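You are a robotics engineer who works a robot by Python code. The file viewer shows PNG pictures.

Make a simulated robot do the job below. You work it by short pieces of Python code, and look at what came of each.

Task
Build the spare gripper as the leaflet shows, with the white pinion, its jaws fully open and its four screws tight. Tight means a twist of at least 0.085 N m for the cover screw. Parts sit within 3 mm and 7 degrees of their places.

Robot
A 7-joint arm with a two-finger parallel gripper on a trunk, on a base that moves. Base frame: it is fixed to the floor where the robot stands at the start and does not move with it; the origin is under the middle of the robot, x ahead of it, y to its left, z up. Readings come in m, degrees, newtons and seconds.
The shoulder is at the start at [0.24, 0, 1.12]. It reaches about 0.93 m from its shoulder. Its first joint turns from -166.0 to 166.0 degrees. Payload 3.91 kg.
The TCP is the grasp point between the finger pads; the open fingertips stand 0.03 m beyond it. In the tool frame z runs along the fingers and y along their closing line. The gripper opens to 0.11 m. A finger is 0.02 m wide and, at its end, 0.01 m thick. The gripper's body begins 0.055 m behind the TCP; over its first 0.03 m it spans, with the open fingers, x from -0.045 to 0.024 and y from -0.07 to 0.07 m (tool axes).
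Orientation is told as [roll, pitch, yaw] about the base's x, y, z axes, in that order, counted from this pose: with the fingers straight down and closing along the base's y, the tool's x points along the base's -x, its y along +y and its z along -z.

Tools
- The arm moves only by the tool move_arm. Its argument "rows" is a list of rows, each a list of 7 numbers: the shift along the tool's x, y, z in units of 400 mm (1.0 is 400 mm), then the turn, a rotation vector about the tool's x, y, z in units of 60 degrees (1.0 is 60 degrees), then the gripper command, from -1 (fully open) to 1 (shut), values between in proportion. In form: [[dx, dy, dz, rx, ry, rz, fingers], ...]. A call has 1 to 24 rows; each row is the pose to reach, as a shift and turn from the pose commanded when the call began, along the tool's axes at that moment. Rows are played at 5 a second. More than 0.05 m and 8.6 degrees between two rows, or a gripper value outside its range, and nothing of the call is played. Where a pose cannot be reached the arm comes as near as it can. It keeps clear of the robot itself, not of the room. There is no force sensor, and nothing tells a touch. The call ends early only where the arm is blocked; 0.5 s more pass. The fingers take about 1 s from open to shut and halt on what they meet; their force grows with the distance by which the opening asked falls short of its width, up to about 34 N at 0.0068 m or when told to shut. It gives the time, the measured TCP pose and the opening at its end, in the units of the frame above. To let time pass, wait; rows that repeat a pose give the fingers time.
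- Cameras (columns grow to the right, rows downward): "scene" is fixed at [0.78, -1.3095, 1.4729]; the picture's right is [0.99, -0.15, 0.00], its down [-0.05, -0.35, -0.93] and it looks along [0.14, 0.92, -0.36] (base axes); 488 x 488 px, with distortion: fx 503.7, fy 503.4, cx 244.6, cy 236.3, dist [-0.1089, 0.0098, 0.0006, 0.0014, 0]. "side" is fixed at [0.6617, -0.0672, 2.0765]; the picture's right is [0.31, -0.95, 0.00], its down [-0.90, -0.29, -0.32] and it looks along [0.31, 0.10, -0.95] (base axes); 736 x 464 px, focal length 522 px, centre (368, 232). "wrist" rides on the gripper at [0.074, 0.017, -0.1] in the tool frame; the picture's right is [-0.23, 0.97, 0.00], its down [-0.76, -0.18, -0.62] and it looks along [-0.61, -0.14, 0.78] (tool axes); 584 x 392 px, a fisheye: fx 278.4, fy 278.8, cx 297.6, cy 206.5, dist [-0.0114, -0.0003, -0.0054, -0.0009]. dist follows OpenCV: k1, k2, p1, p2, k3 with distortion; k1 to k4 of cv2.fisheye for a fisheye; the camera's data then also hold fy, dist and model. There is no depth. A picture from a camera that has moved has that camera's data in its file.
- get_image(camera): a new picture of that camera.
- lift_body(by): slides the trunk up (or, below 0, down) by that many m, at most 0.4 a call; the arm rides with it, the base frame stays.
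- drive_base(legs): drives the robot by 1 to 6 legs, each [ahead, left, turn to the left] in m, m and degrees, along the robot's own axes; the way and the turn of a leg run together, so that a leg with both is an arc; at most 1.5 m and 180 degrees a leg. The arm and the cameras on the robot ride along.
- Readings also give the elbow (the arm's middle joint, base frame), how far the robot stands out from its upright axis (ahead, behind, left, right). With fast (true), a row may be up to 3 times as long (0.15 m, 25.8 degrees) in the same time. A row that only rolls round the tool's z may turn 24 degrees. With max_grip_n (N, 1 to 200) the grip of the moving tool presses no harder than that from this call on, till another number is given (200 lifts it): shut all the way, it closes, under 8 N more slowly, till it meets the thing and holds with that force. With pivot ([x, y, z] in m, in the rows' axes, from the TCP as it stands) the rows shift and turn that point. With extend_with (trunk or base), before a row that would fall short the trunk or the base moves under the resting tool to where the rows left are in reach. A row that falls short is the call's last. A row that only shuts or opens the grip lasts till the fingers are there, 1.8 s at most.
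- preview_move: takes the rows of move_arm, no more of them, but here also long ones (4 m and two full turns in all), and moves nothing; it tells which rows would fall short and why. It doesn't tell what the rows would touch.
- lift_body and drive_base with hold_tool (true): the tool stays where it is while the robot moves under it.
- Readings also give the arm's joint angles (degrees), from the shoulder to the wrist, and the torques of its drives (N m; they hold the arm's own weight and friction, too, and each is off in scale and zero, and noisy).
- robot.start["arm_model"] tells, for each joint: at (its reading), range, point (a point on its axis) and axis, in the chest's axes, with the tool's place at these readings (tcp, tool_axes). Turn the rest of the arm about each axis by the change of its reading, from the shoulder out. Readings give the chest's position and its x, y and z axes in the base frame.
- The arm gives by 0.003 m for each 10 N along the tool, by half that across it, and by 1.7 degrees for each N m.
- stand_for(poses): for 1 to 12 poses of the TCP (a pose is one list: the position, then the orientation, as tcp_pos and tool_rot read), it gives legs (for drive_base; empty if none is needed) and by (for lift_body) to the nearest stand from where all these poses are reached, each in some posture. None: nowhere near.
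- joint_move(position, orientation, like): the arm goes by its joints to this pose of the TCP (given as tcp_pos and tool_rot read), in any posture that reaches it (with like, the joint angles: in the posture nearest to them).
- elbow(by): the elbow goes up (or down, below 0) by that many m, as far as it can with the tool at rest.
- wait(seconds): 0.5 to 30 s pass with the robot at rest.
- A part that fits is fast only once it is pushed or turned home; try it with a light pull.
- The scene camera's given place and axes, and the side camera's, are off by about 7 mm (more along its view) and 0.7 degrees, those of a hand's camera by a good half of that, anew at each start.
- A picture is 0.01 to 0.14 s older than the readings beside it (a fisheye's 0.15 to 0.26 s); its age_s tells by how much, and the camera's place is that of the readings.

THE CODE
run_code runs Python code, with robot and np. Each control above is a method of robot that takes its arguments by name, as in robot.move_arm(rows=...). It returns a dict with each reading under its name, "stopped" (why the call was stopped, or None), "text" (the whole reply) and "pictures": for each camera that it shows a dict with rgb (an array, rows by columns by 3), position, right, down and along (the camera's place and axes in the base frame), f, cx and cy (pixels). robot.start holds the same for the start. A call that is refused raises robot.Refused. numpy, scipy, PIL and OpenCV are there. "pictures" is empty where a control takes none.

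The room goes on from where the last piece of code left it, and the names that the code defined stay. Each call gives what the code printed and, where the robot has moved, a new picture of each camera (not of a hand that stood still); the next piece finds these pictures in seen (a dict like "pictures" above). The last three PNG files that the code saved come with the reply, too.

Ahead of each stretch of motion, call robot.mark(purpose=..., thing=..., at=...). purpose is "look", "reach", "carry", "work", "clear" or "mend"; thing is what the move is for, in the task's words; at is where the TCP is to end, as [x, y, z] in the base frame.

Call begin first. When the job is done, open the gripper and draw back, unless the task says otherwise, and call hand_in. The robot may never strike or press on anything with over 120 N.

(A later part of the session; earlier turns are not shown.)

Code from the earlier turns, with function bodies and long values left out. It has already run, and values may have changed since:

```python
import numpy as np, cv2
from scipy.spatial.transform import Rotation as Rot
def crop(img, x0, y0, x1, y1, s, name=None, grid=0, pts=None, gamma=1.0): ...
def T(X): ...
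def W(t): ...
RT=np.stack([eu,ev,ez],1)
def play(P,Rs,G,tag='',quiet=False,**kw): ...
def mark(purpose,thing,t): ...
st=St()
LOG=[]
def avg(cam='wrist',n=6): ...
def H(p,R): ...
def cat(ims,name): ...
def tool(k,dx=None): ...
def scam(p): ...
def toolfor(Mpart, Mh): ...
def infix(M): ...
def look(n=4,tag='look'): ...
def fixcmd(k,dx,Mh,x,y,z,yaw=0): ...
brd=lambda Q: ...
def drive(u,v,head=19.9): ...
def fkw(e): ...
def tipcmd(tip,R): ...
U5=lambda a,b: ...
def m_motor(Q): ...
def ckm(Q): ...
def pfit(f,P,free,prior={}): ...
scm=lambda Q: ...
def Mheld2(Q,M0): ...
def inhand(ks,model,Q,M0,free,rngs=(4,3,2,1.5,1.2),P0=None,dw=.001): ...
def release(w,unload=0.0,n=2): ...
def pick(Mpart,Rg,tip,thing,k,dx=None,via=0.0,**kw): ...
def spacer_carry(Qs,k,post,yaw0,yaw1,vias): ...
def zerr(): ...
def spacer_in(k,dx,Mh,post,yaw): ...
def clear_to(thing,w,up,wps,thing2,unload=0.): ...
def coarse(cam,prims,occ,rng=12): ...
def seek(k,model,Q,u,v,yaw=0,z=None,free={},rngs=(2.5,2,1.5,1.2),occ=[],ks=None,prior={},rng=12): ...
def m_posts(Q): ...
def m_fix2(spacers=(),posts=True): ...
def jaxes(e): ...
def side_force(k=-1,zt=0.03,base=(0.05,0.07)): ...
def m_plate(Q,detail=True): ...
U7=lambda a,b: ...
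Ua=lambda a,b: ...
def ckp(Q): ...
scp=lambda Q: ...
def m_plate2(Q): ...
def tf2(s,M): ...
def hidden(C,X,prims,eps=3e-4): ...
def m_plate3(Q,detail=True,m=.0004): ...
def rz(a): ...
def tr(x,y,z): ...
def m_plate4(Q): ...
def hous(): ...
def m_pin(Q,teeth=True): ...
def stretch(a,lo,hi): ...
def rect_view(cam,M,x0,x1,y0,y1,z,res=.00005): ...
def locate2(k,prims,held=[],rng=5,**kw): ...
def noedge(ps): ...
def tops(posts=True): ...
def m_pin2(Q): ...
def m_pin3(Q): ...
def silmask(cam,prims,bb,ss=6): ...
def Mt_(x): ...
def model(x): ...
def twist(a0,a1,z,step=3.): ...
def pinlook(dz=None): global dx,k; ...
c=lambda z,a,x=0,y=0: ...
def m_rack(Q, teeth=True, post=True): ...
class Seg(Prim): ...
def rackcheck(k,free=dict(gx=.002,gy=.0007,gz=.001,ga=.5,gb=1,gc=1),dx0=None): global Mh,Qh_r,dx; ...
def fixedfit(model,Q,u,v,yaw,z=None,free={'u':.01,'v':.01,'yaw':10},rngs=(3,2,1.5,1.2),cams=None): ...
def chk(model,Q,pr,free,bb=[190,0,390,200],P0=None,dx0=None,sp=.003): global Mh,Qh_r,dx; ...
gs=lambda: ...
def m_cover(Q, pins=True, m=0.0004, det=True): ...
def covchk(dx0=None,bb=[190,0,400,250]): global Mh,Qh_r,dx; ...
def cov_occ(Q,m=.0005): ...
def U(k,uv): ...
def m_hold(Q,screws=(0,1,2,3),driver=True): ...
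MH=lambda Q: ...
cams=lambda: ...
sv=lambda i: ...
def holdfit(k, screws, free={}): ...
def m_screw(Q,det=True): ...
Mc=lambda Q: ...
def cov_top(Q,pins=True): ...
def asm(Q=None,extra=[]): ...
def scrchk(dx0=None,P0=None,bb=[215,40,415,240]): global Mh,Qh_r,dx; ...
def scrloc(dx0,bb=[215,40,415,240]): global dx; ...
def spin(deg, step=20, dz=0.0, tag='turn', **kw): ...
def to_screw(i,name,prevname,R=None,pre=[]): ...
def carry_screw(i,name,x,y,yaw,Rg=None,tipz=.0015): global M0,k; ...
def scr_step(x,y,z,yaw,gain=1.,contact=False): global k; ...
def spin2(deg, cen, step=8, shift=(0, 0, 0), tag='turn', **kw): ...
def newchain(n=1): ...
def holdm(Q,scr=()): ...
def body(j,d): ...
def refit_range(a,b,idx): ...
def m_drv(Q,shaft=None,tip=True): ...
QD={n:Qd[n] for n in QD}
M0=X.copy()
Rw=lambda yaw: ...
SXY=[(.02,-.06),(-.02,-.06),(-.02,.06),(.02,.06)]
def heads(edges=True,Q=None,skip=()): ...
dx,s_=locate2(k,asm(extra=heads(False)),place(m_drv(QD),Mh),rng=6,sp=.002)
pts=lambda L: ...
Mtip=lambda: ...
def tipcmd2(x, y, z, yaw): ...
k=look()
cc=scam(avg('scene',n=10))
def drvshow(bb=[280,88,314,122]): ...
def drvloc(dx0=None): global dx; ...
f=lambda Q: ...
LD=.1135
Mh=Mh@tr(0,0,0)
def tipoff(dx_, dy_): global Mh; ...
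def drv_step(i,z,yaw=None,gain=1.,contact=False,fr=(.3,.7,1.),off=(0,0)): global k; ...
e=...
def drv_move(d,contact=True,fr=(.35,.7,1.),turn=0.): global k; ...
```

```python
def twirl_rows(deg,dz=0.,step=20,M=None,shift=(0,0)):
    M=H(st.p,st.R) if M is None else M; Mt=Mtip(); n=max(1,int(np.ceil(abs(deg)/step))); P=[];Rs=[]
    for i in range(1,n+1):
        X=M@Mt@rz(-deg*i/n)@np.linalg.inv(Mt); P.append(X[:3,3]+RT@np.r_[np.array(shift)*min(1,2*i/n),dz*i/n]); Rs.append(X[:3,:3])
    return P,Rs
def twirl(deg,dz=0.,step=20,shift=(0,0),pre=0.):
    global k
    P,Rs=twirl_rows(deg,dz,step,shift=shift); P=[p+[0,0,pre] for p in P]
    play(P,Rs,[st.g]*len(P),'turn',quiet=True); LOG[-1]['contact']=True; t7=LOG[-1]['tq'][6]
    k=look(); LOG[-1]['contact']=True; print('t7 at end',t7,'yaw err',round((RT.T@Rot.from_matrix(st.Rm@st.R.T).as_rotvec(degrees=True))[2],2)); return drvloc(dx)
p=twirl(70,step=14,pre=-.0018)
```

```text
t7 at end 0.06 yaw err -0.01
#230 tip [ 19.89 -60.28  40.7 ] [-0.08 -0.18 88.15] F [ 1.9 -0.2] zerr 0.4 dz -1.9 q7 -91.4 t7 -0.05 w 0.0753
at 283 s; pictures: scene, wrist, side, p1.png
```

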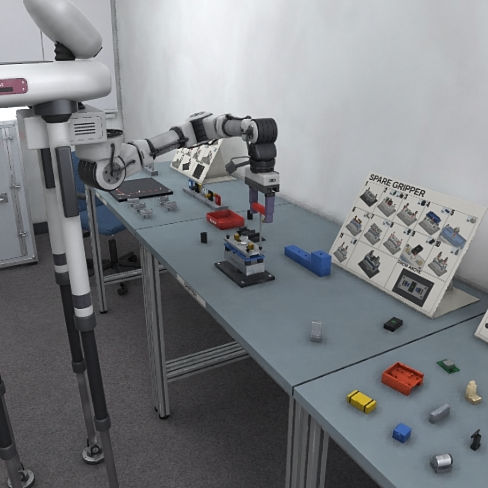

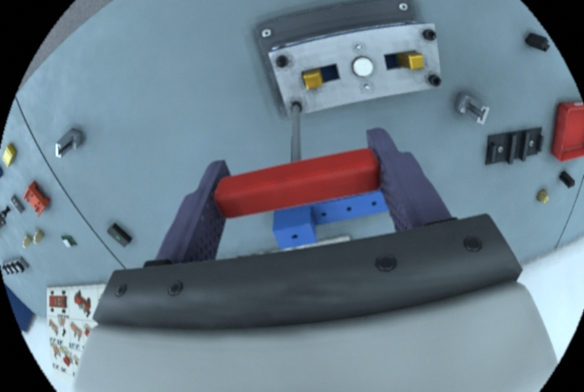

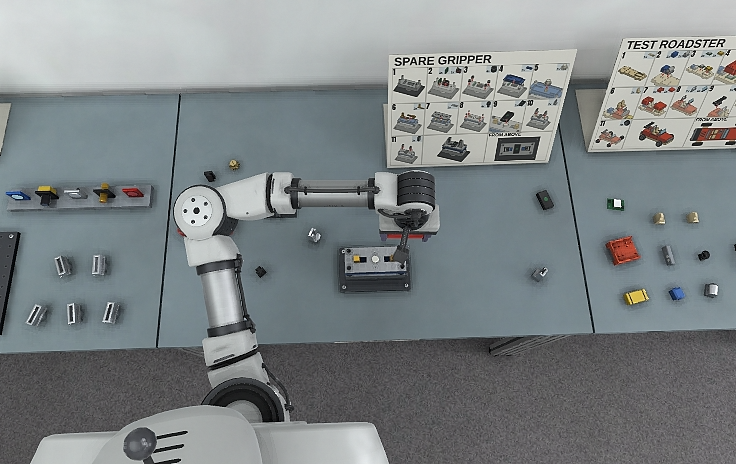

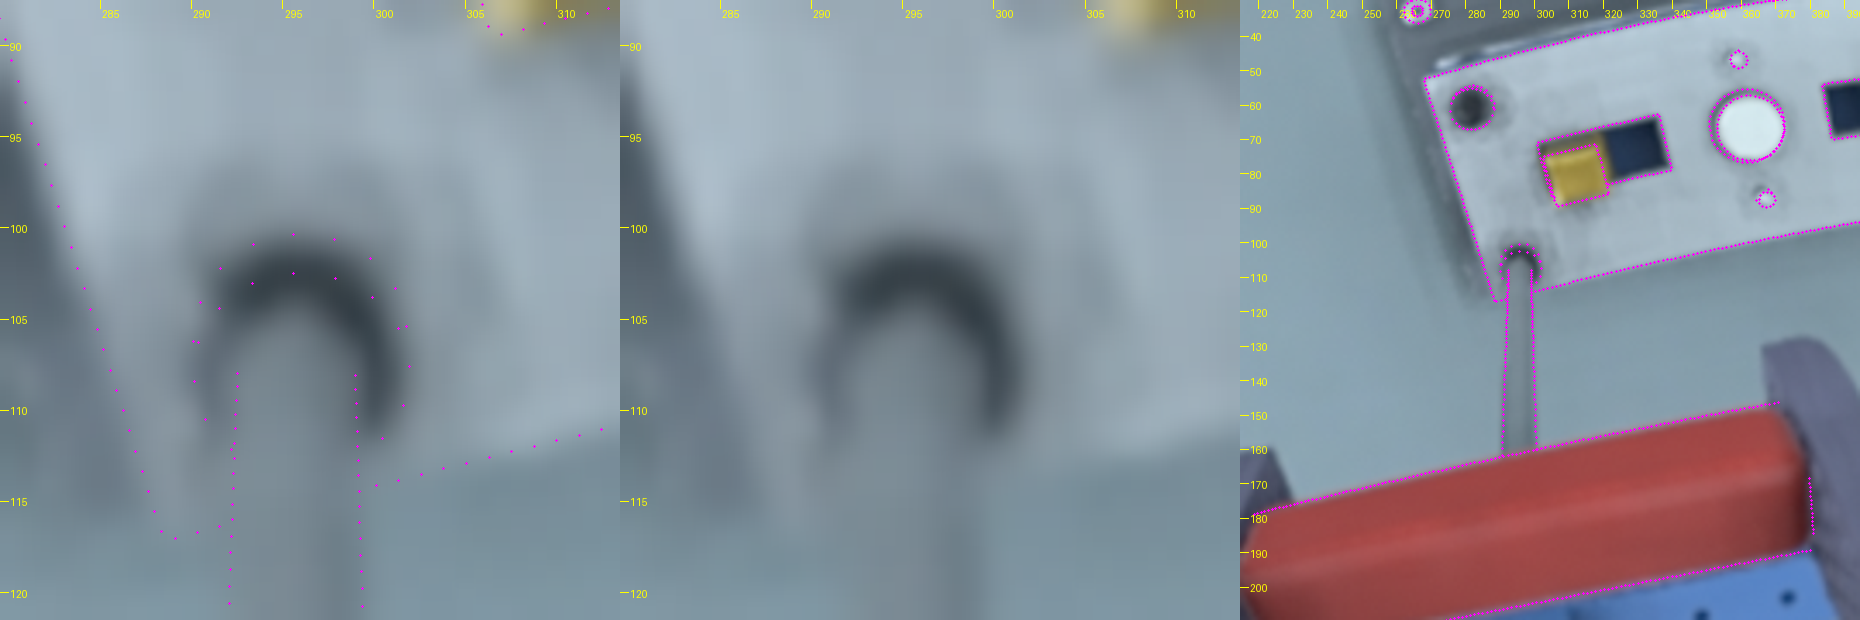

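```python
p=twirl(60,step=15,pre=-.002)
if abs(LOG[k]['tq'][6])<.15: p=twirl(60,step=15,dz=-.0003)
```

```text
Traceback (most recent call last):
  File "code137", line 1, in <module>
    p=twirl(60,step=15,pre=-.002)
  File "code136", line 9, in twirl
    play(P,Rs,[st.g]*len(P),'turn',quiet=True); LOG[-1]['contact']=True; t7=LOG[-1]['tq'][6]
    ~~~~^^^^^^^^^^^^^^^^^^^^^^^^^^^^^^^^^^^^^^
Refused: row 1 steps farther than a row can; nothing moved
at 283 s; pictures: scene, wrist, side
```

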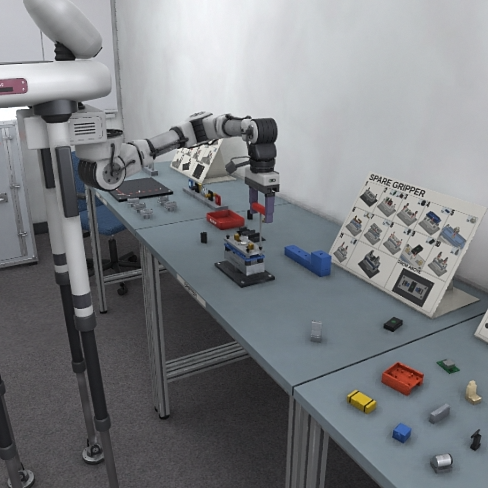

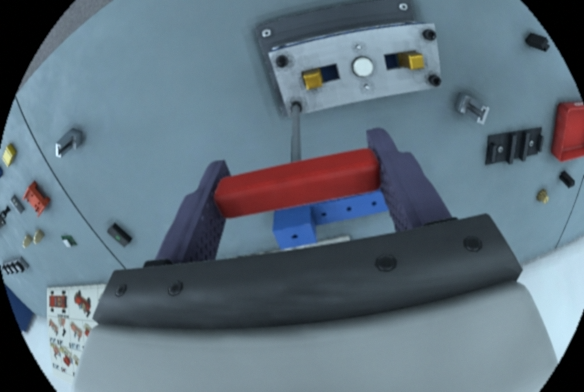

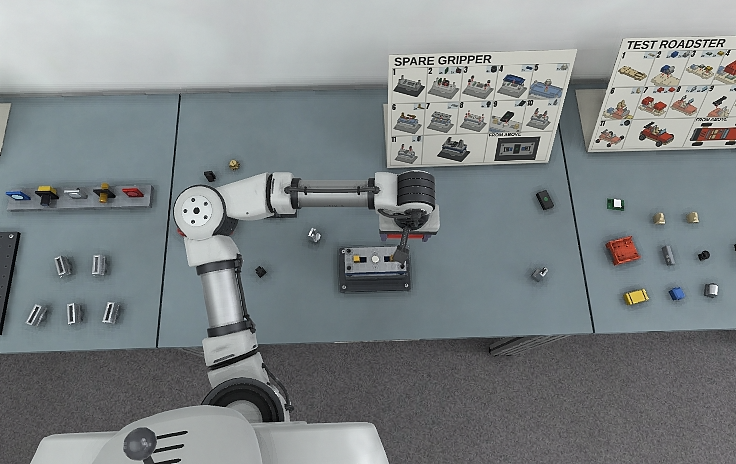

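```python
def twirl(deg,dz=0.,step=20,shift=(0,0),pre=0.):
    global k
    P,Rs=twirl_rows(deg,dz,step,shift=shift); m=max(1,int(np.ceil(abs(pre)/.0012))); P=[p+[0,0,pre*min(1,(i+1)/m)] for i,p in enumerate(P)]
    play(P,Rs,[st.g]*len(P),'turn',quiet=True); LOG[-1]['contact']=True; t7=LOG[-1]['tq'][6]
    k=look(); LOG[-1]['contact']=True; print('t7 at end',t7,'yaw err',round((RT.T@Rot.from_matrix(st.Rm@st.R.T).as_rotvec(degrees=True))[2],2),'tq',LOG[-1]['tq']); return drvloc(dx)
p=twirl(60,step=15,pre=-.002)
if abs(LOG[k]['tq'][6])<.15: p=twirl(60,step=15,dz=-.0003)
```

```text
t7 at end -0.01 yaw err -0.21 tq [0.54, 18.57, -5.86, 0.35, -0.51, -0.34, 0.01]
#232 tip [ 19.73 -60.1   40.76] [-0.03 -0.2  28.13] F [ 1.6 -1.4] zerr 2.3 dz 0.1 q7 -32.9 t7 0.01 w 0.0753
t7 at end -0.01 yaw err 0.09 tq [0.2, 19.03, -6.07, 0.1, -0.15, -0.55, 0.0]
#234 tip [ 19.59 -60.27  40.71] [  0.02  -0.15 -31.88] F [ 0.4 -1.9] zerr 2.0 dz 0.4 q7 27.0 t7 0.0 w 0.0753
at 287 s; pictures: scene, wrist, side, p1.png
```

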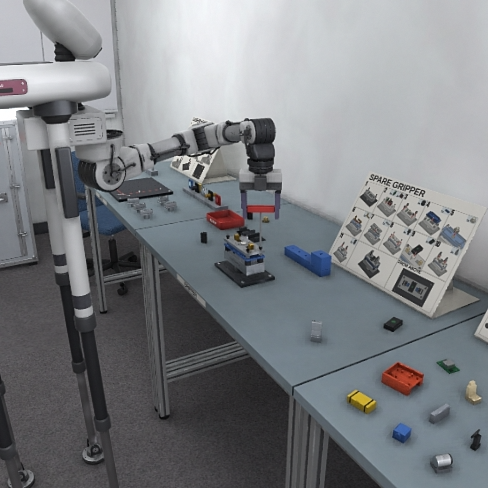

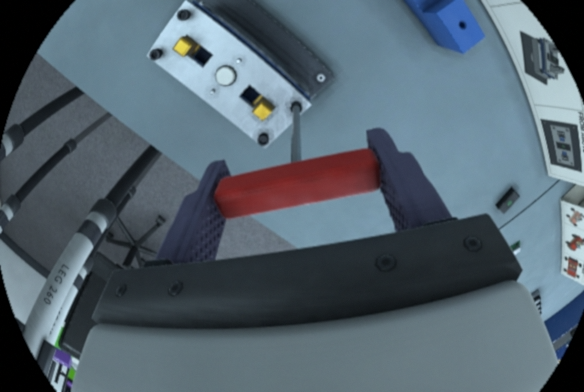

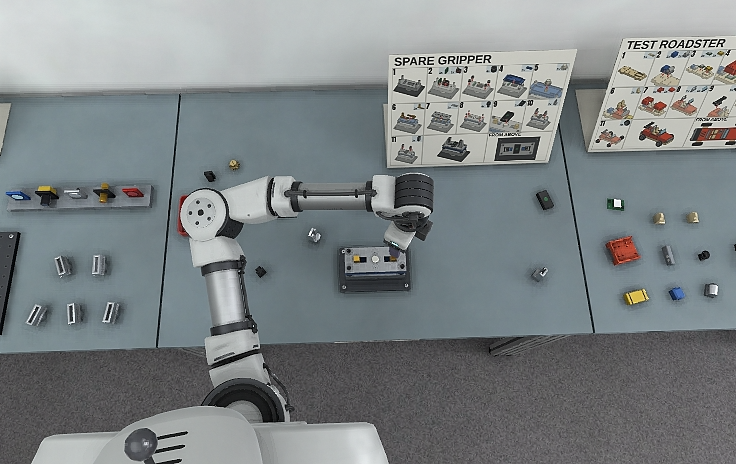

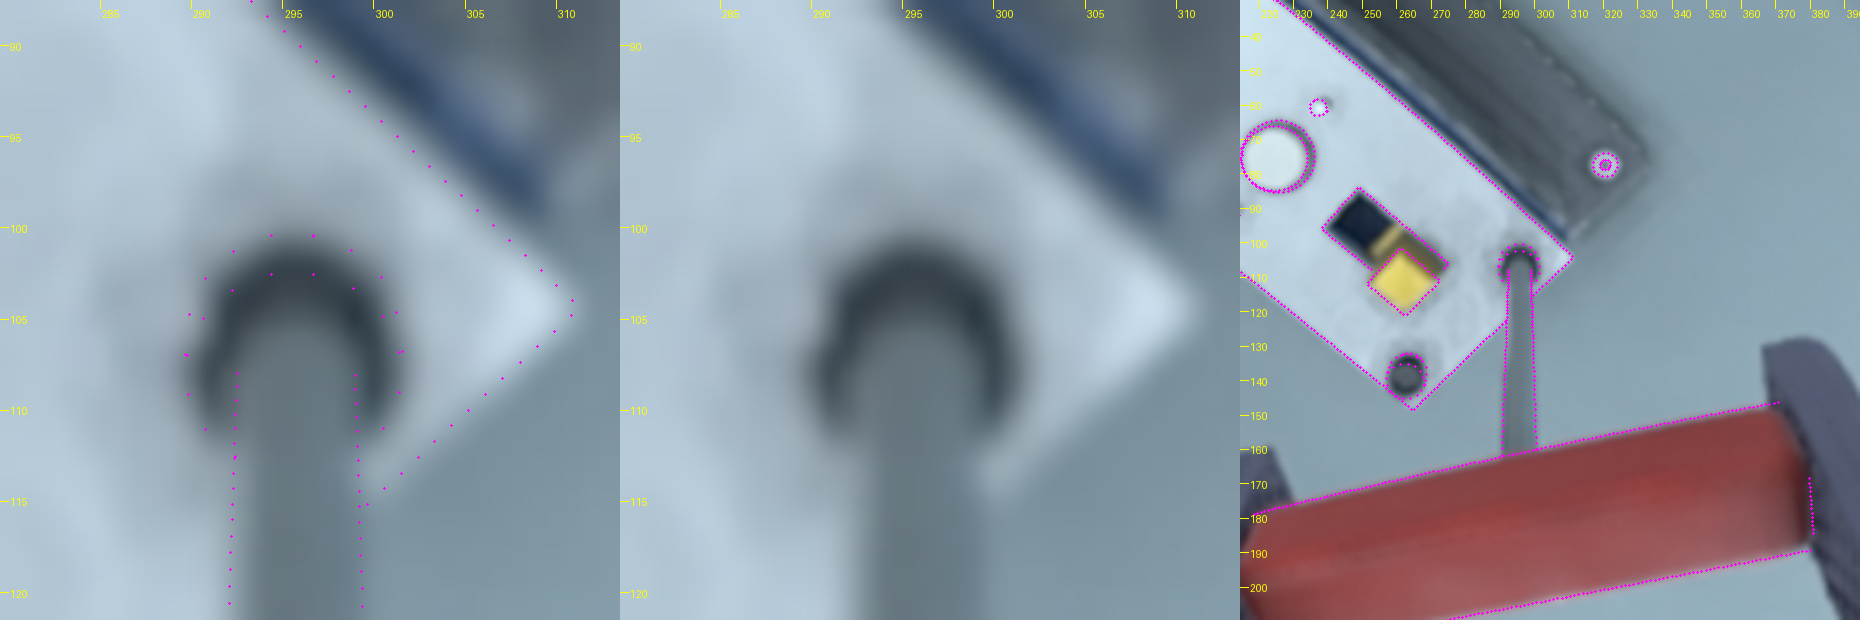

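```python
p=twirl(68,step=17,dz=-.0002)
if abs(LOG[k]['tq'][6])<.15: p=twirl(68,step=17,dz=-.0002)
```

```text
t7 at end -0.02 yaw err -0.41 tq [0.5, 18.71, -6.25, 0.28, -0.12, 0.16, -0.03]
#236 tip [ 19.59 -60.31  40.29] [   0.18    0.01 -100.26] F [0.5 0.2] zerr 2.2 dz 0.1 q7 95.5 t7 -0.03 w 0.0753
t7 at end 0.06 yaw err -0.01 tq [1.59, 18.46, -6.06, 0.53, -0.26, 0.58, 0.06]
#238 tip [ 19.65 -60.09  39.84] [   0.02    0.13 -167.83] F [1.1 1.5] zerr 1.3 dz -0.1 q7 163.2 t7 0.06 w 0.0753
at 290 s; pictures: scene, wrist, side, p1.png
```

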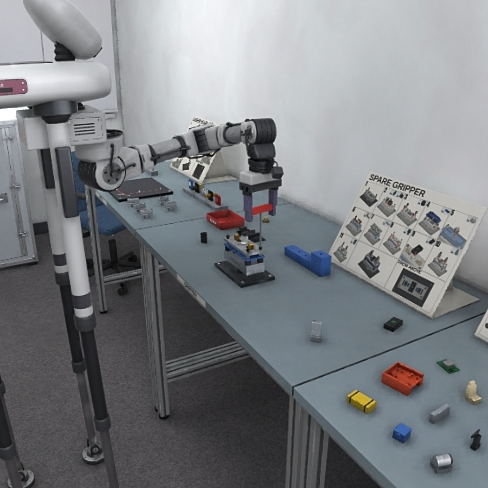

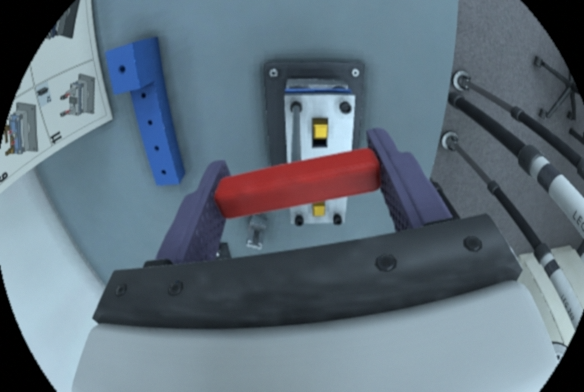

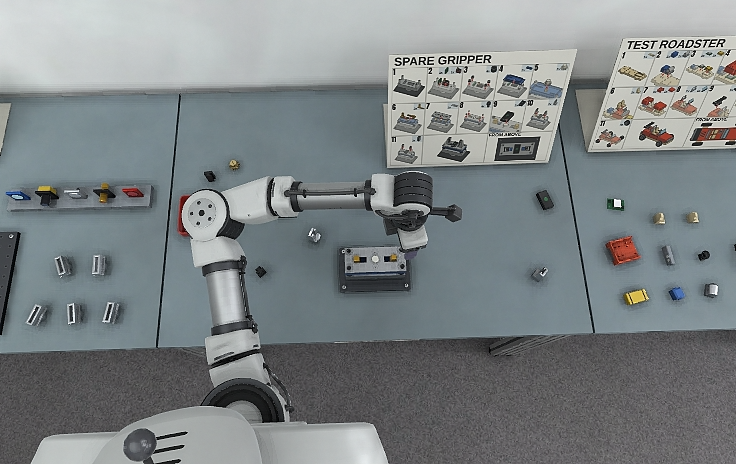

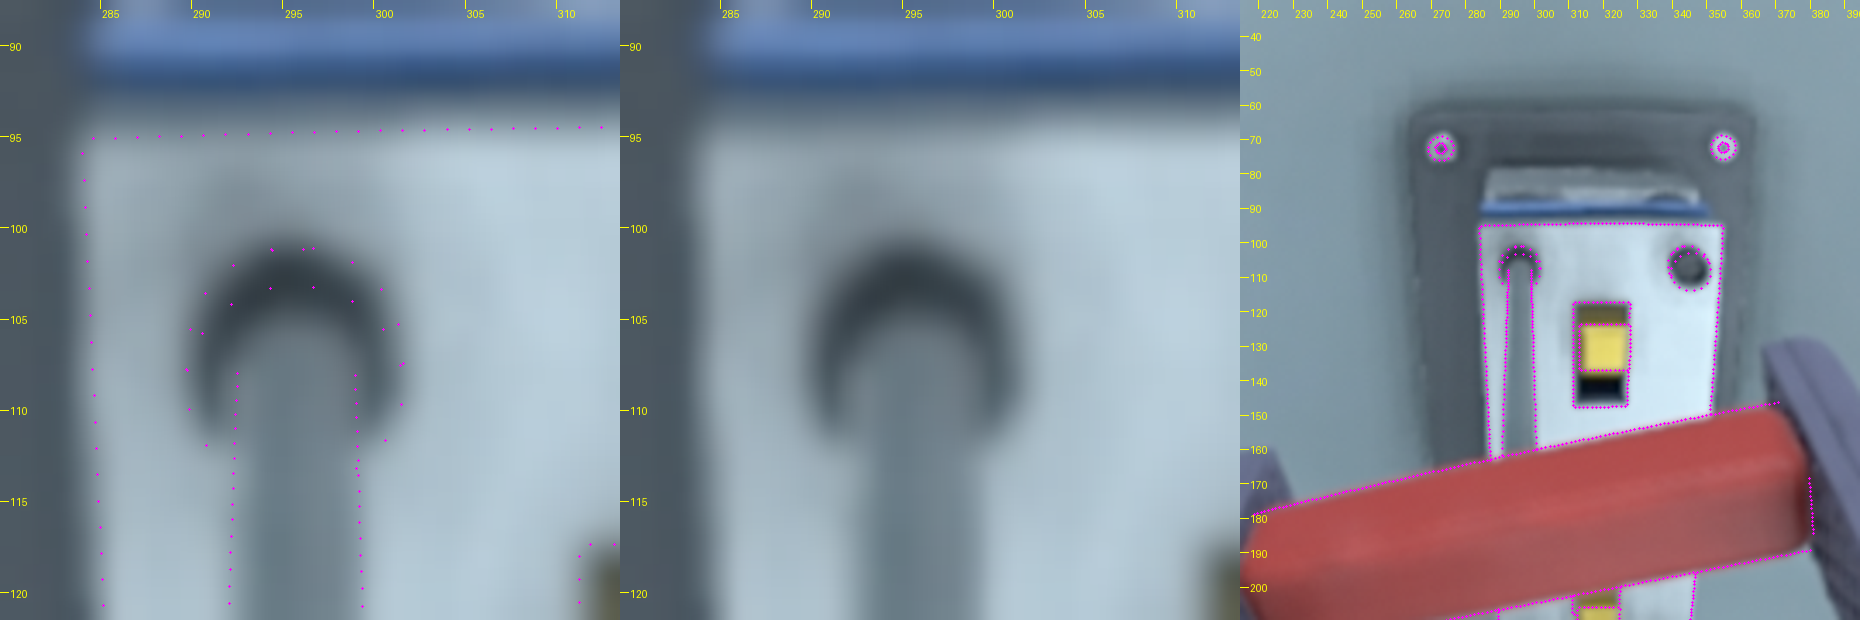

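```python
def rewind(back=303,zend=None,lift=.0085):
    global k
    cur=infix(tool(k,dx)@Mtip())[0]/1000
    M1=H(st.p+[0,0,lift],st.R); P,Rs=twirl_rows(-back,dz=-.001,step=23.5,M=M1)
    play([st.p+[0,0,lift*.6],M1[:3,3]]+P,[st.R]*2+Rs,[st.g]*(len(P)+2),'rewind',quiet=True)
    k=look(); return drvloc()
p=rewind()
```

```text
coarse [1.  1.5]
#240 tip [ 19.03 -60.12  45.89] [  0.23  -0.07 135.12] F [ 0.2 -0.1] zerr -0.8 dz -1.6 q7 -135.6 t7 0.02 w 0.0753
at 294 s; pictures: scene, wrist, side, p1.png
```

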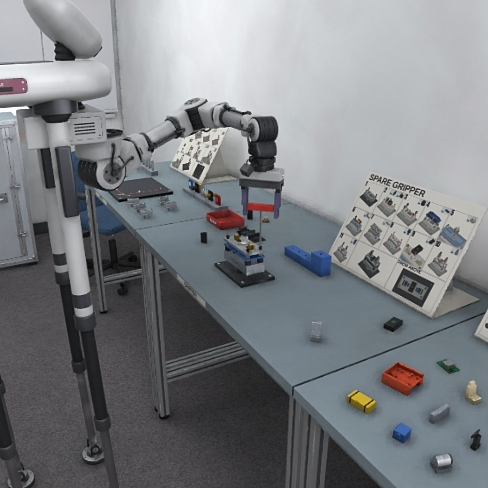

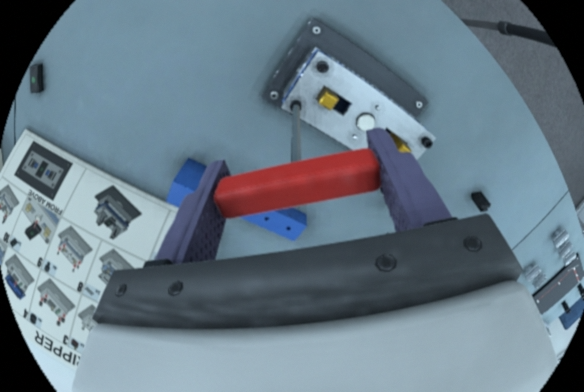

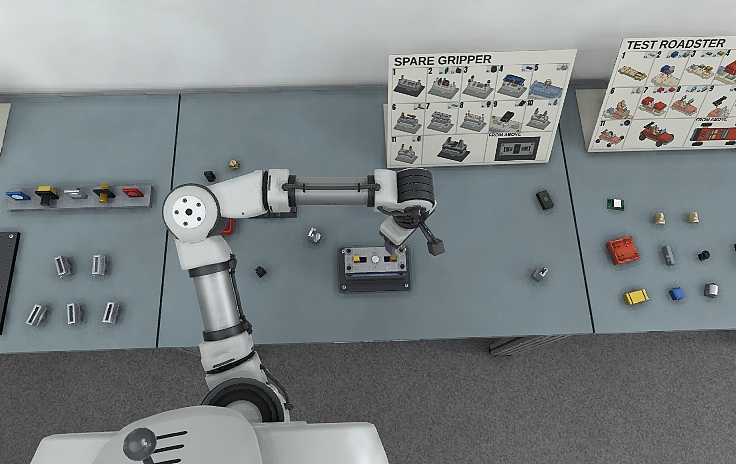

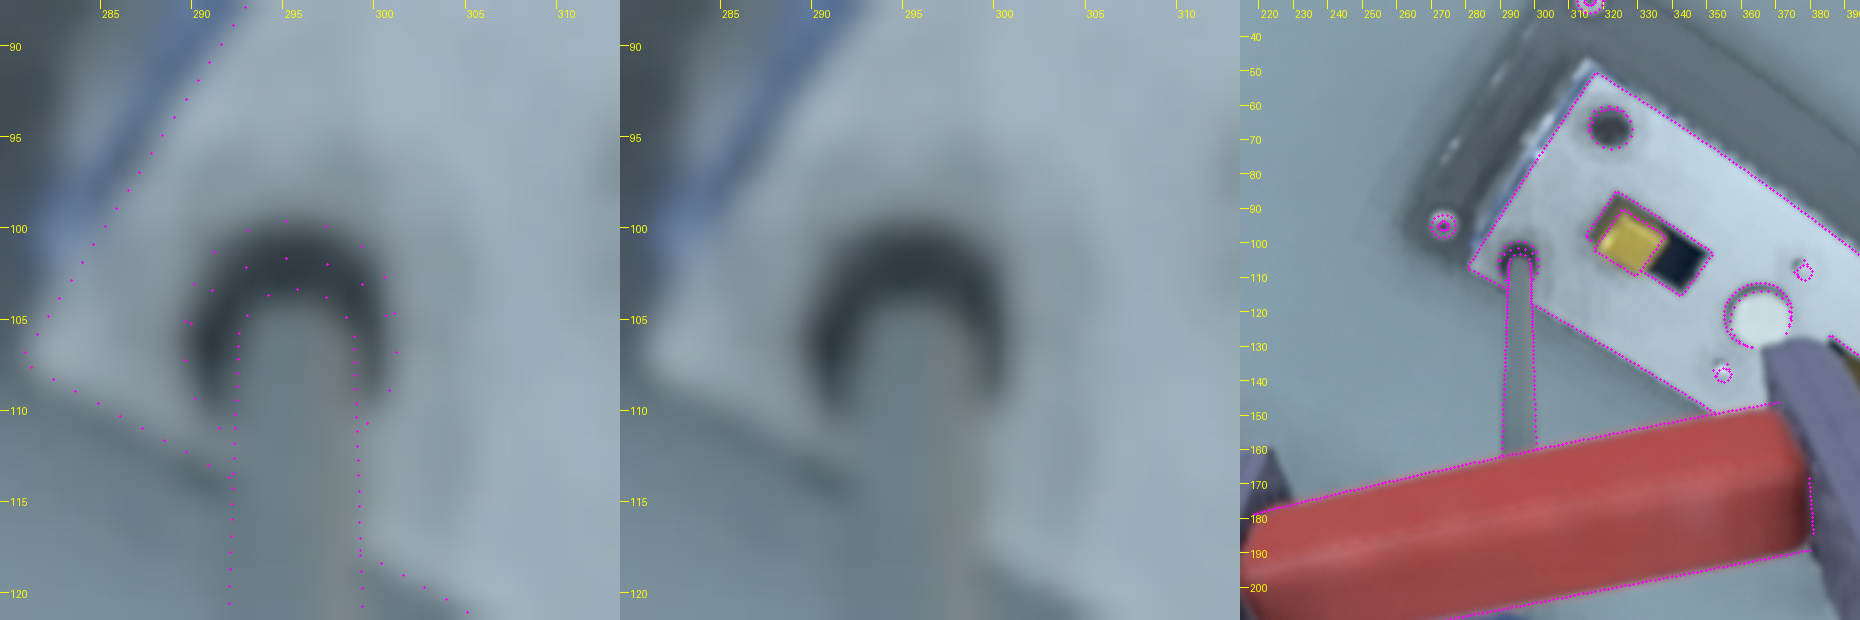

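```python
SXY[0]=(.01965,-.0602)
p=drv_move([.0004,0,-.0072],fr=(.4,.7,1.))
tot=0
while p[2]<41 and LOG[k]['q'][6]<125 and abs(LOG[k]['tq'][6])<.14:
    p=twirl(min(75,167-LOG[k]['q'][6]),step=19,dz=-.0003); tot+=75
```

```text
#242 tip [ 19.53 -60.1   40.18] [  0.15  -0.1  135.1 ] F [0.6 0.4] zerr 0.9 dz -0.1 q7 -135.7 t7 -0.01 w 0.0753
t7 at end 0.01 yaw err -0.01 tq [0.79, 19.27, -6.78, 0.25, -0.21, -0.1, 0.03]
#244 tip [ 19.7  -60.22  39.48] [ 0.26 -0.18 60.12] F [ 0.8 -0.6] zerr 1.5 dz -0.5 q7 -63.4 t7 0.03 w 0.0753
t7 at end 0.01 yaw err -0.11 tq [-0.04, 20.17, -6.48, 0.11, 0.13, -0.34, 0.07]
#246 tip [ 19.48 -60.26  39.41] [  0.08  -0.07 -15.11] F [-0.4 -1.2] zerr 1.6 dz -0.2 q7 10.0 t7 0.07 w 0.0753
t7 at end 0.07 yaw err -0.31 tq [0.74, 19.23, -5.87, 0.0, 0.25, 0.33, 0.0]
#248 tip [ 19.66 -60.07  39.5 ] [ -0.21  -0.26 -90.01] F [-0.6  0.8] zerr 1.2 dz 0.2 q7 85.9 t7 0.0 w 0.0753
t7 at end 0.01 yaw err -0.11 tq [0.88, 19.83, -7.06, 0.41, -0.07, 0.44, -0.01]
#250 tip [ 19.51 -59.98  38.54] [   0.23   -0.18 -164.87] F [0.5 1.1] zerr 0.7 dz -0.5 q7 160.6 t7 -0.01 w 0.0753
at 303 s; pictures: scene, wrist, side, p1.png
```

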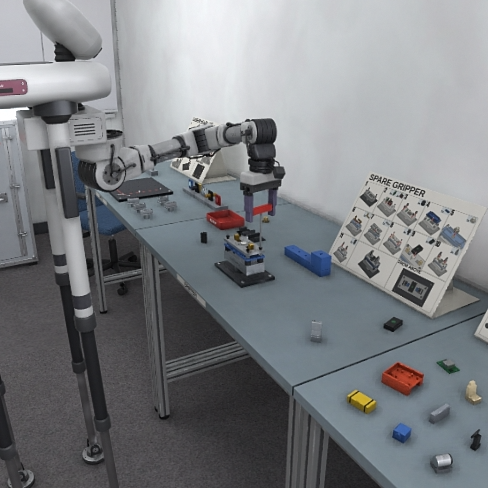

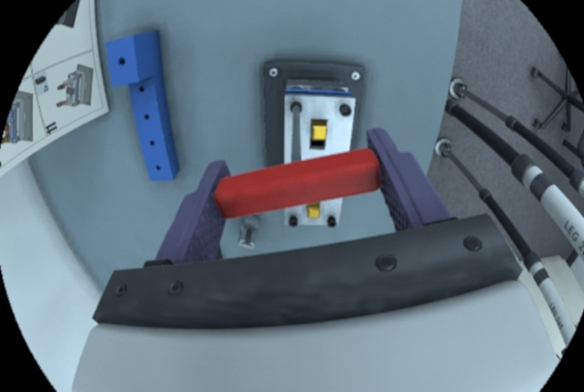

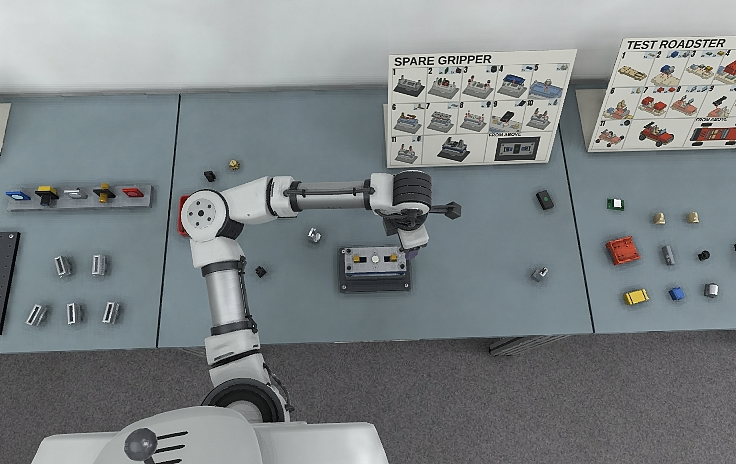

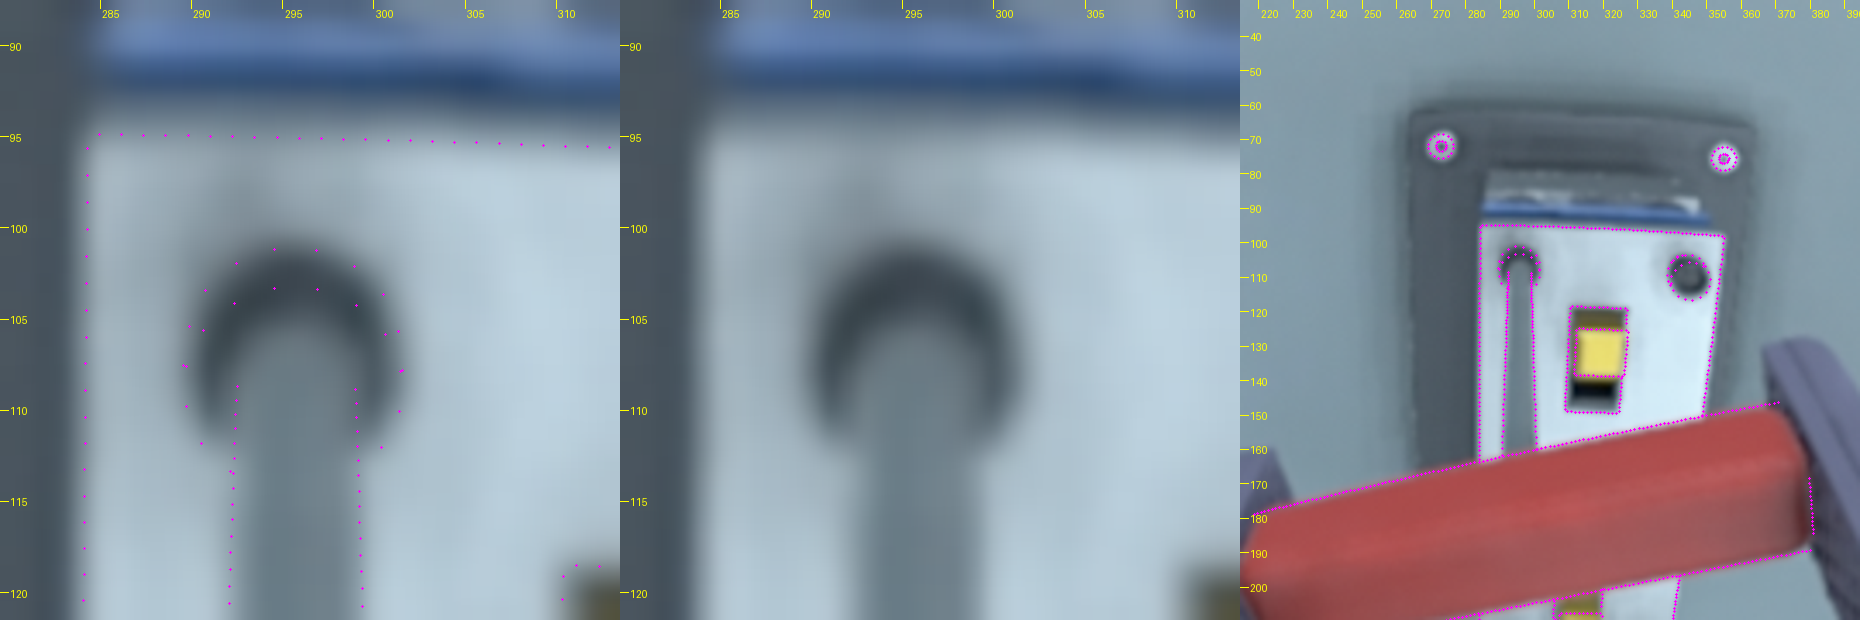

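```python
p=rewind()
d=np.array(SXY[0])-p[:2]/1000; print(d)
assert np.hypot(*d)<.0009
p=drv_move([d[0]*.7,d[1]*.7,(37.2-p[2])/1000],fr=(.4,.7,1.))
tot=0
while p[2]<39.8 and LOG[k]['q'][6]<140 and (LOG[k]['tq'][6]+LOG[k-1]['tq'][6])/2<.1 and (LOG[k]['tq'][6]+LOG[k-1]['tq'][6])/2>-.1:
    p=twirl(30,step=15,dz=-.00012); tot+=30
print(tot)
```

```text
coarse [1. 2.]
#252 tip [ 19.19 -60.46  44.57] [  0.31  -0.22 138.12] F [0.3 0.1] zerr -0.8 dz -2.0 q7 -138.6 t7 0.06 w 0.0753
[0.0005 0.0003]
#254 tip [ 19.62 -60.24  39.29] [  0.17  -0.14 138.11] F [0.3 0.9] zerr 1.1 dz 0.1 q7 -138.8 t7 0.0 w 0.0753
t7 at end 0.02 yaw err 0.19 tq [0.47, 18.44, -6.26, 0.05, -0.05, -0.03, -0.04]
#256 tip [ 19.58 -60.22  38.95] [ -0.03  -0.08 108.36] F [ 0.3 -0.3] zerr 1.1 dz -0.1 q7 -110.6 t7 -0.04 w 0.0753
t7 at end -0.04 yaw err 0.09 tq [1.16, 20.03, -6.83, -0.32, -0.11, 0.2, 0.01]
#258 tip [ 19.38 -60.33  39.3 ] [ 0.04 -0.19 78.24] F [0.5 0.4] zerr 1.5 dz 0.4 q7 -81.4 t7 0.01 w 0.0753
t7 at end 0.05 yaw err 0.29 tq [0.1, 18.97, -5.85, 0.07, -0.04, -0.21, 0.03]
#260 tip [ 19.5  -60.07  39.04] [-0.11  0.03 48.4 ] F [ 0.2 -0.9] zerr 1.9 dz 0.2 q7 -52.3 t7 0.03 w 0.0753
t7 at end 0.06 yaw err 0.09 tq [0.04, 19.63, -5.92, 0.65, -0.02, -0.16, -0.03]
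#262 tip [ 19.63 -59.99  39.04] [-0.17  0.15 18.27] F [ 0.2 -0.7] zerr 1.1 dz 0.3 q7 -22.8 t7 -0.03 w 0.0753
t7 at end 0.01 yaw err -0.01 tq [0.02, 18.71, -5.98, -0.1, -0.05, -0.47, 0.01]
#264 tip [ 19.55 -60.2   38.64] [  0.06  -0.03 -11.78] F [ 0.2 -1.7] zerr 0.8 dz 0.1 q7 7.3 t7 0.01 w 0.0753
t7 at end 0.06 yaw err 0.09 tq [0.31, 19.04, -6.15, -0.4, 0.1, -0.27, 0.01]
#266 tip [ 19.7  -60.27  38.78] [ -0.05  -0.13 -41.9 ] F [-0.2 -1. ] zerr 1.6 dz 0.3 q7 36.9 t7 0.01 w 0.0753
t7 at end 0.03 yaw err -0.01 tq [0.25, 19.11, -5.56, -0.46, 0.14, -0.46, 0.02]
#268 tip [ 19.69 -60.35  38.51] [  0.1   -0.13 -72.02] F [-0.4 -1.6] zerr 1.7 dz 0.2 q7 67.3 t7 0.02 w 0.0753
t7 at end 0.04 yaw err -0.01 tq [-0.2, 19.68, -6.1, 0.1, 0.31, -0.03, 0.05]
#270 tip [ 19.79 -60.37  38.55] [  -0.33   -0.16 -101.72] F [-0.8 -0.2] zerr 1.1 dz 0.3 q7 97.2 t7 0.05 w 0.0753
t7 at end -0.01 yaw err 0.09 tq [0.59, 19.89, -7.12, -0.11, 0.17, 0.54, 0.03]
#272 tip [ 19.55 -60.15  38.13] [  -0.27   -0.09 -131.8 ] F [-0.3  1.5] zerr 1.7 dz 0.0 q7 127.6 t7 0.03 w 0.0753
t7 at end 0.06 yaw err 0.09 tq [0.6, 19.3, -6.07, 0.03, 0.18, 0.31, -0.03]
#274 tip [ 19.56 -60.29  38.17] [  -0.15   -0.2  -161.81] F [-0.3  0.8] zerr 1.1 dz 0.2 q7 157.3 t7 -0.03 w 0.0753
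300
at 321 s; pictures: scene, wrist, side, p1.png
```

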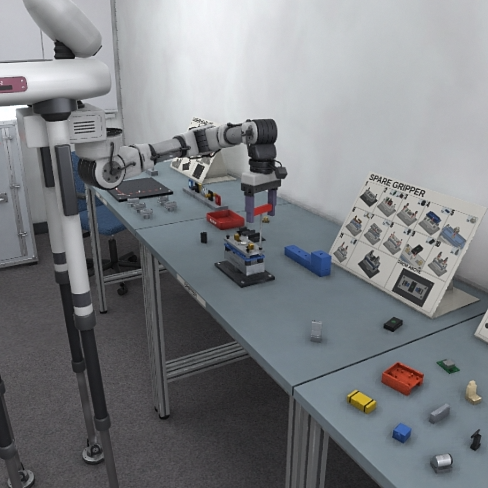

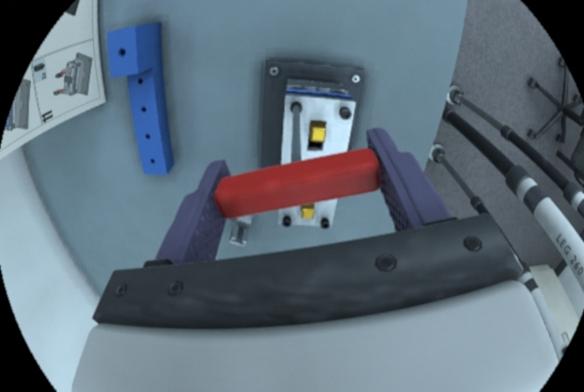

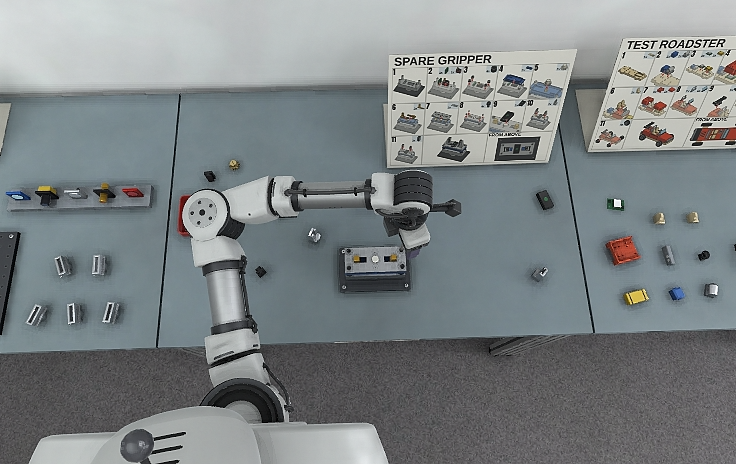

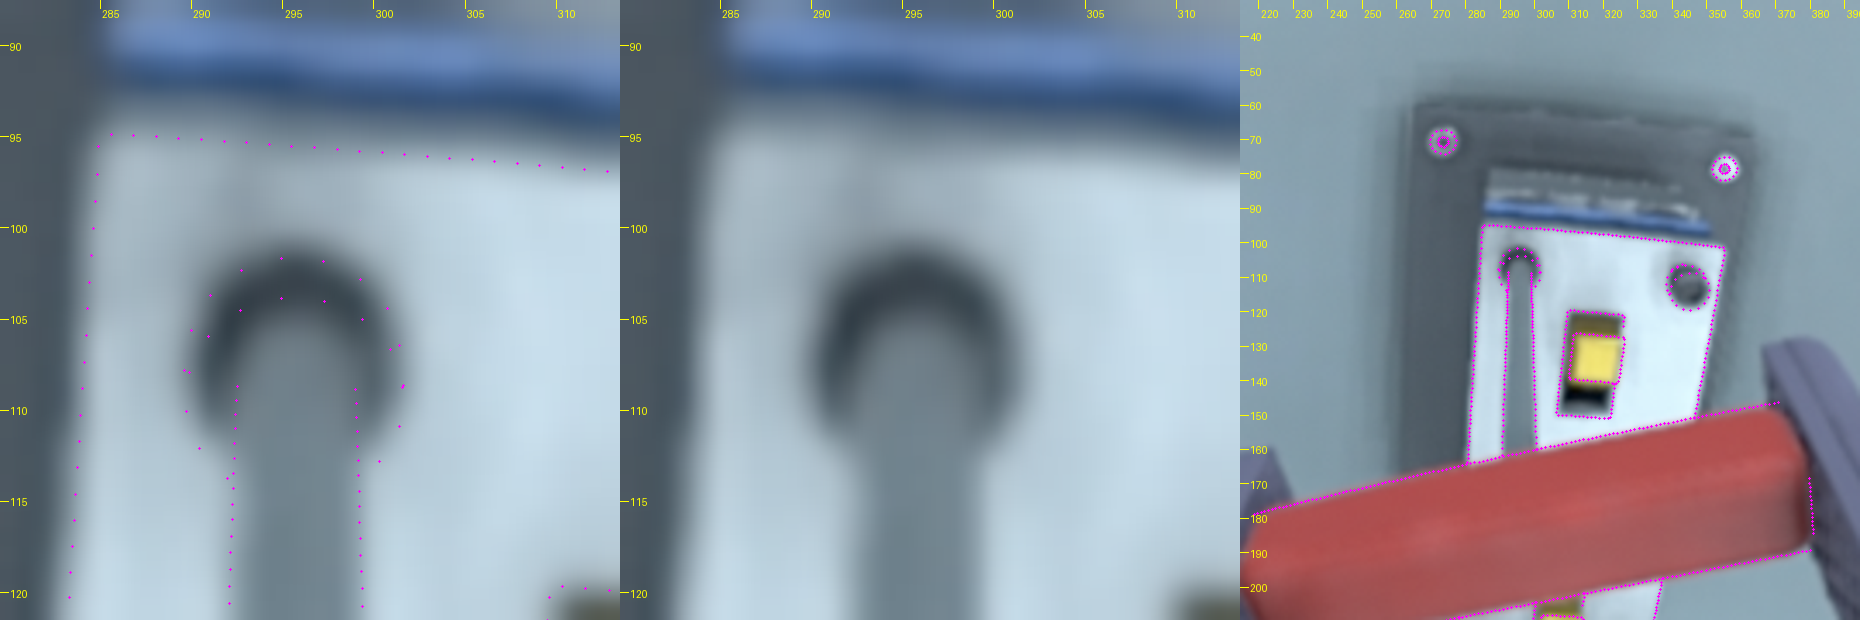

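```python
t7=lambda:(LOG[k]['tq'][6]+LOG[k-1]['tq'][6])/2
p=rewind()
d=np.array(SXY[0])-p[:2]/1000; print(d)
assert np.hypot(*d)<.0009
p=drv_move([d[0]*.7,d[1]*.7,(36.5-p[2])/1000],fr=(.4,.7,1.))
tot=0
while p[2]<39.2 and LOG[k]['q'][6]<130 and abs(t7())<.1:
    p=twirl(38,step=19,dz=-.0001); tot+=38
print(tot)
```

```text
coarse [0.5 1.5]
#276 tip [ 19.36 -59.87  43.9 ] [  0.12  -0.32 141.05] F [0.2 0.2] zerr -0.3 dz -1.6 q7 -141.7 t7 0.05 w 0.0753
[ 0.0003 -0.0003]
#278 tip [ 19.78 -60.12  37.81] [  0.05  -0.33 141.03] F [-0.2  0.4] zerr 1.2 dz -0.3 q7 -141.8 t7 -0.02 w 0.0753
t7 at end 0.0 yaw err 0.09 tq [-0.08, 19.96, -7.08, -0.51, 0.05, 0.03, 0.0]
#280 tip [ 19.53 -60.21  38.18] [  0.25  -0.29 103.37] F [-0.  -0.1] zerr 1.9 dz 0.2 q7 -105.5 t7 0.0 w 0.0753
t7 at end -0.02 yaw err 0.09 tq [0.01, 18.83, -6.07, 0.28, 0.13, -0.27, -0.04]
#282 tip [ 19.54 -60.12  38.07] [ 0.24  0.07 65.28] F [-0.3 -1. ] zerr 1.1 dz 0.2 q7 -68.7 t7 -0.04 w 0.0753
t7 at end 0.05 yaw err -0.11 tq [-0.14, 20.11, -6.72, 0.74, 0.14, -0.34, 0.01]
#284 tip [ 19.57 -59.9   38.3 ] [-0.06  0.19 27.13] F [-0.4 -1.2] zerr 1.4 dz 0.5 q7 -31.6 t7 0.01 w 0.0753
t7 at end 0.0 yaw err -0.21 tq [0.22, 19.13, -5.46, -0.11, 0.06, -0.25, 0.0]
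#286 tip [ 19.55 -60.17  37.65] [  0.05   0.02 -11.06] F [-0.1 -1. ] zerr 1.9 dz -0.0 q7 6.6 t7 0.0 w 0.0753
t7 at end 0.02 yaw err -0.31 tq [-0.72, 18.86, -6.22, 0.36, 0.13, -0.74, 0.07]
#288 tip [ 19.93 -60.01  38.08] [ -0.11   0.   -49.14] F [-0.5 -2.4] zerr 1.6 dz 0.5 q7 44.2 t7 0.07 w 0.0753
t7 at end 0.03 yaw err -0.31 tq [-0.24, 18.96, -5.78, 0.01, 0.15, -0.57, -0.03]
#290 tip [ 19.97 -60.03  37.9 ] [  0.01  -0.36 -87.13] F [-0.5 -1.9] zerr 0.5 dz 0.4 q7 82.6 t7 -0.03 w 0.0753
t7 at end -0.01 yaw err -0.21 tq [0.25, 18.99, -5.78, 0.08, 0.36, -0.03, 0.01]
#292 tip [ 19.75 -60.29  37.33] [  -0.17   -0.5  -125.07] F [-1.  -0.2] zerr 0.9 dz -0.0 q7 120.4 t7 0.01 w 0.0753
t7 at end 0.08 yaw err 0.19 tq [0.15, 21.09, -7.23, 0.78, 0.03, 0.05, -0.08]
#294 tip [ 19.64 -60.47  37.23] [   0.01   -0.32 -162.86] F [ 0.1 -0.1] zerr 1.6 dz -0.0 q7 158.0 t7 -0.08 w 0.0753
304
at 336 s; pictures: scene, wrist, side, p1.png
```

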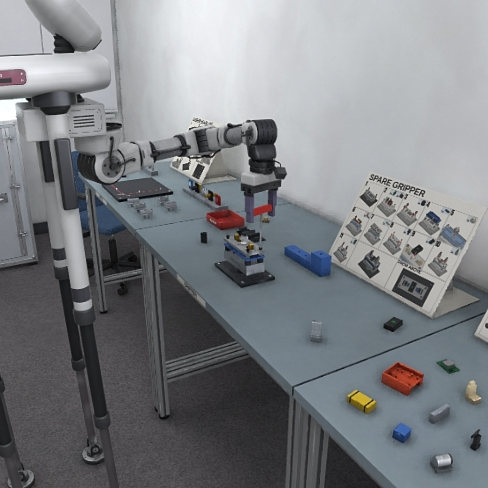

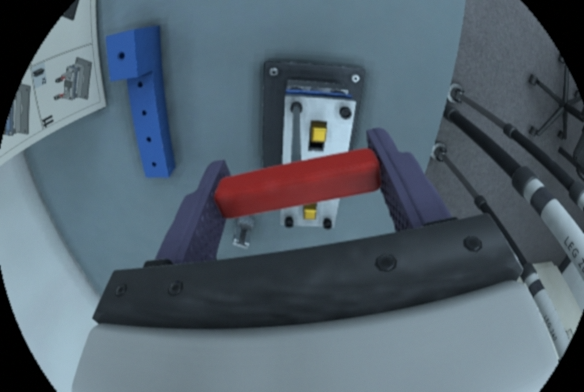

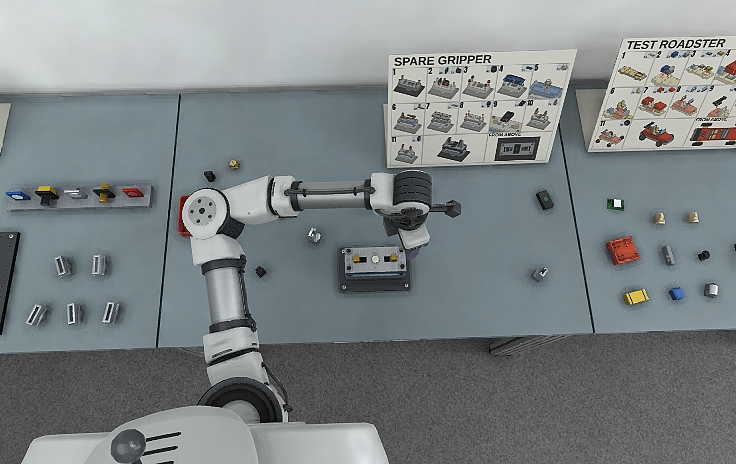

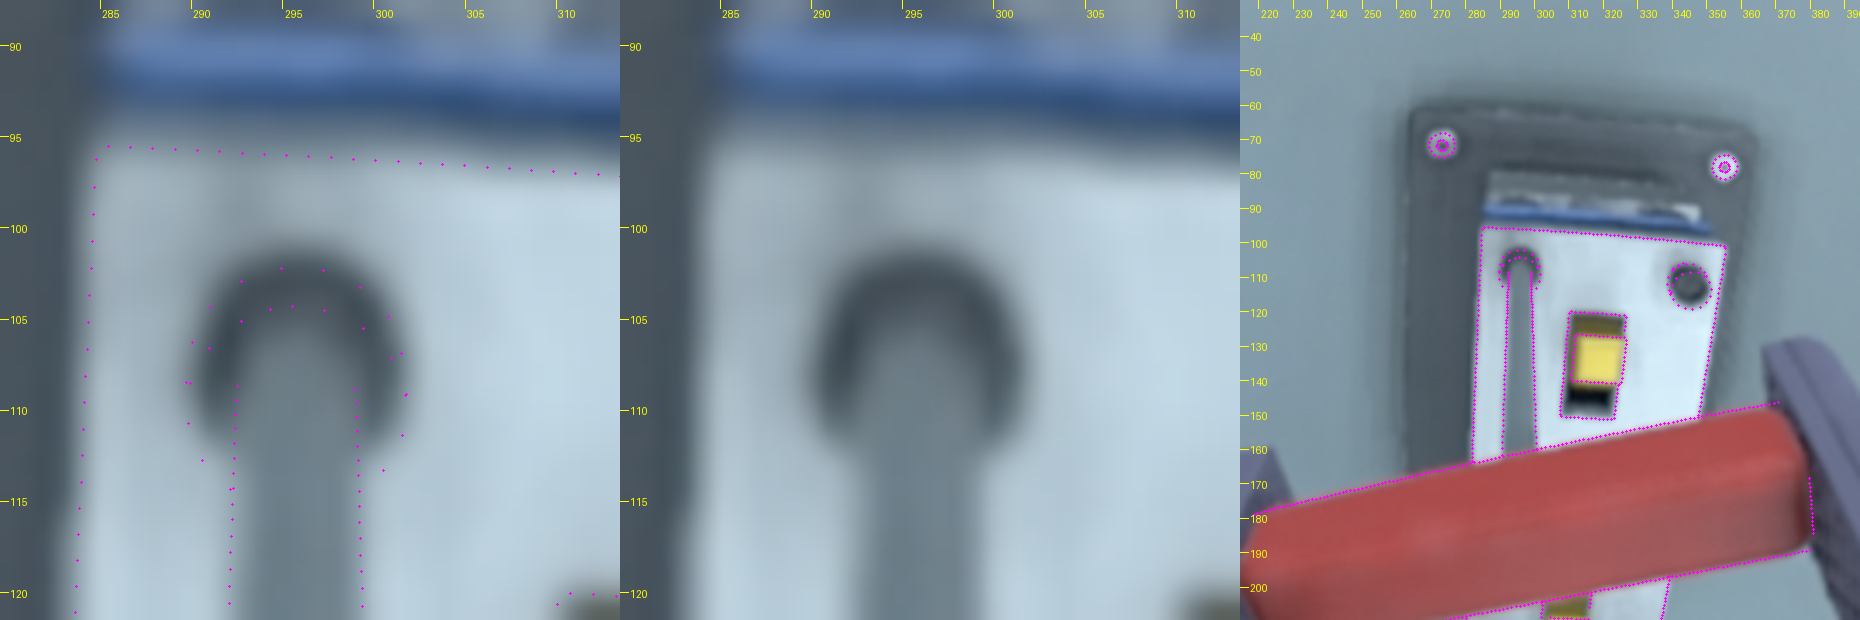

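```python
cc_old=cc
p=rewind()
cc=scam(avg('scene',n=10))
cat([crop(c_['rgb'],240,236,270,260,30,grid=5,gamma=.7) for c_ in(cc_old,cc)],'p2.png')
Q_,s1=inhand([k],lambda Q:m_drv(Q,tip=False),QD,M0,dict(gx=.001,gy=.0003,gz=.001,gb=.5,gc=.5),rngs=(2.5,2,1.5,1.2))
```

```text
coarse [0.5 1.5]
#296 tip [ 19.57 -60.27  44.23] [  0.17  -0.29 140.03] F [0.2 0.1] zerr 1.9 dz -0.6 q7 -140.8 t7 0.05 w 0.0753
gx=-0.0002(0.0001) gy=0.0002(0.0001) gz=-0.0001(0.0002) gb=0.3074(0.0945) gc=-0.0699(0.0913)
  n 285 mad 0.11;
at 340 s; pictures: scene, wrist, side, p1.png, p2.png
```

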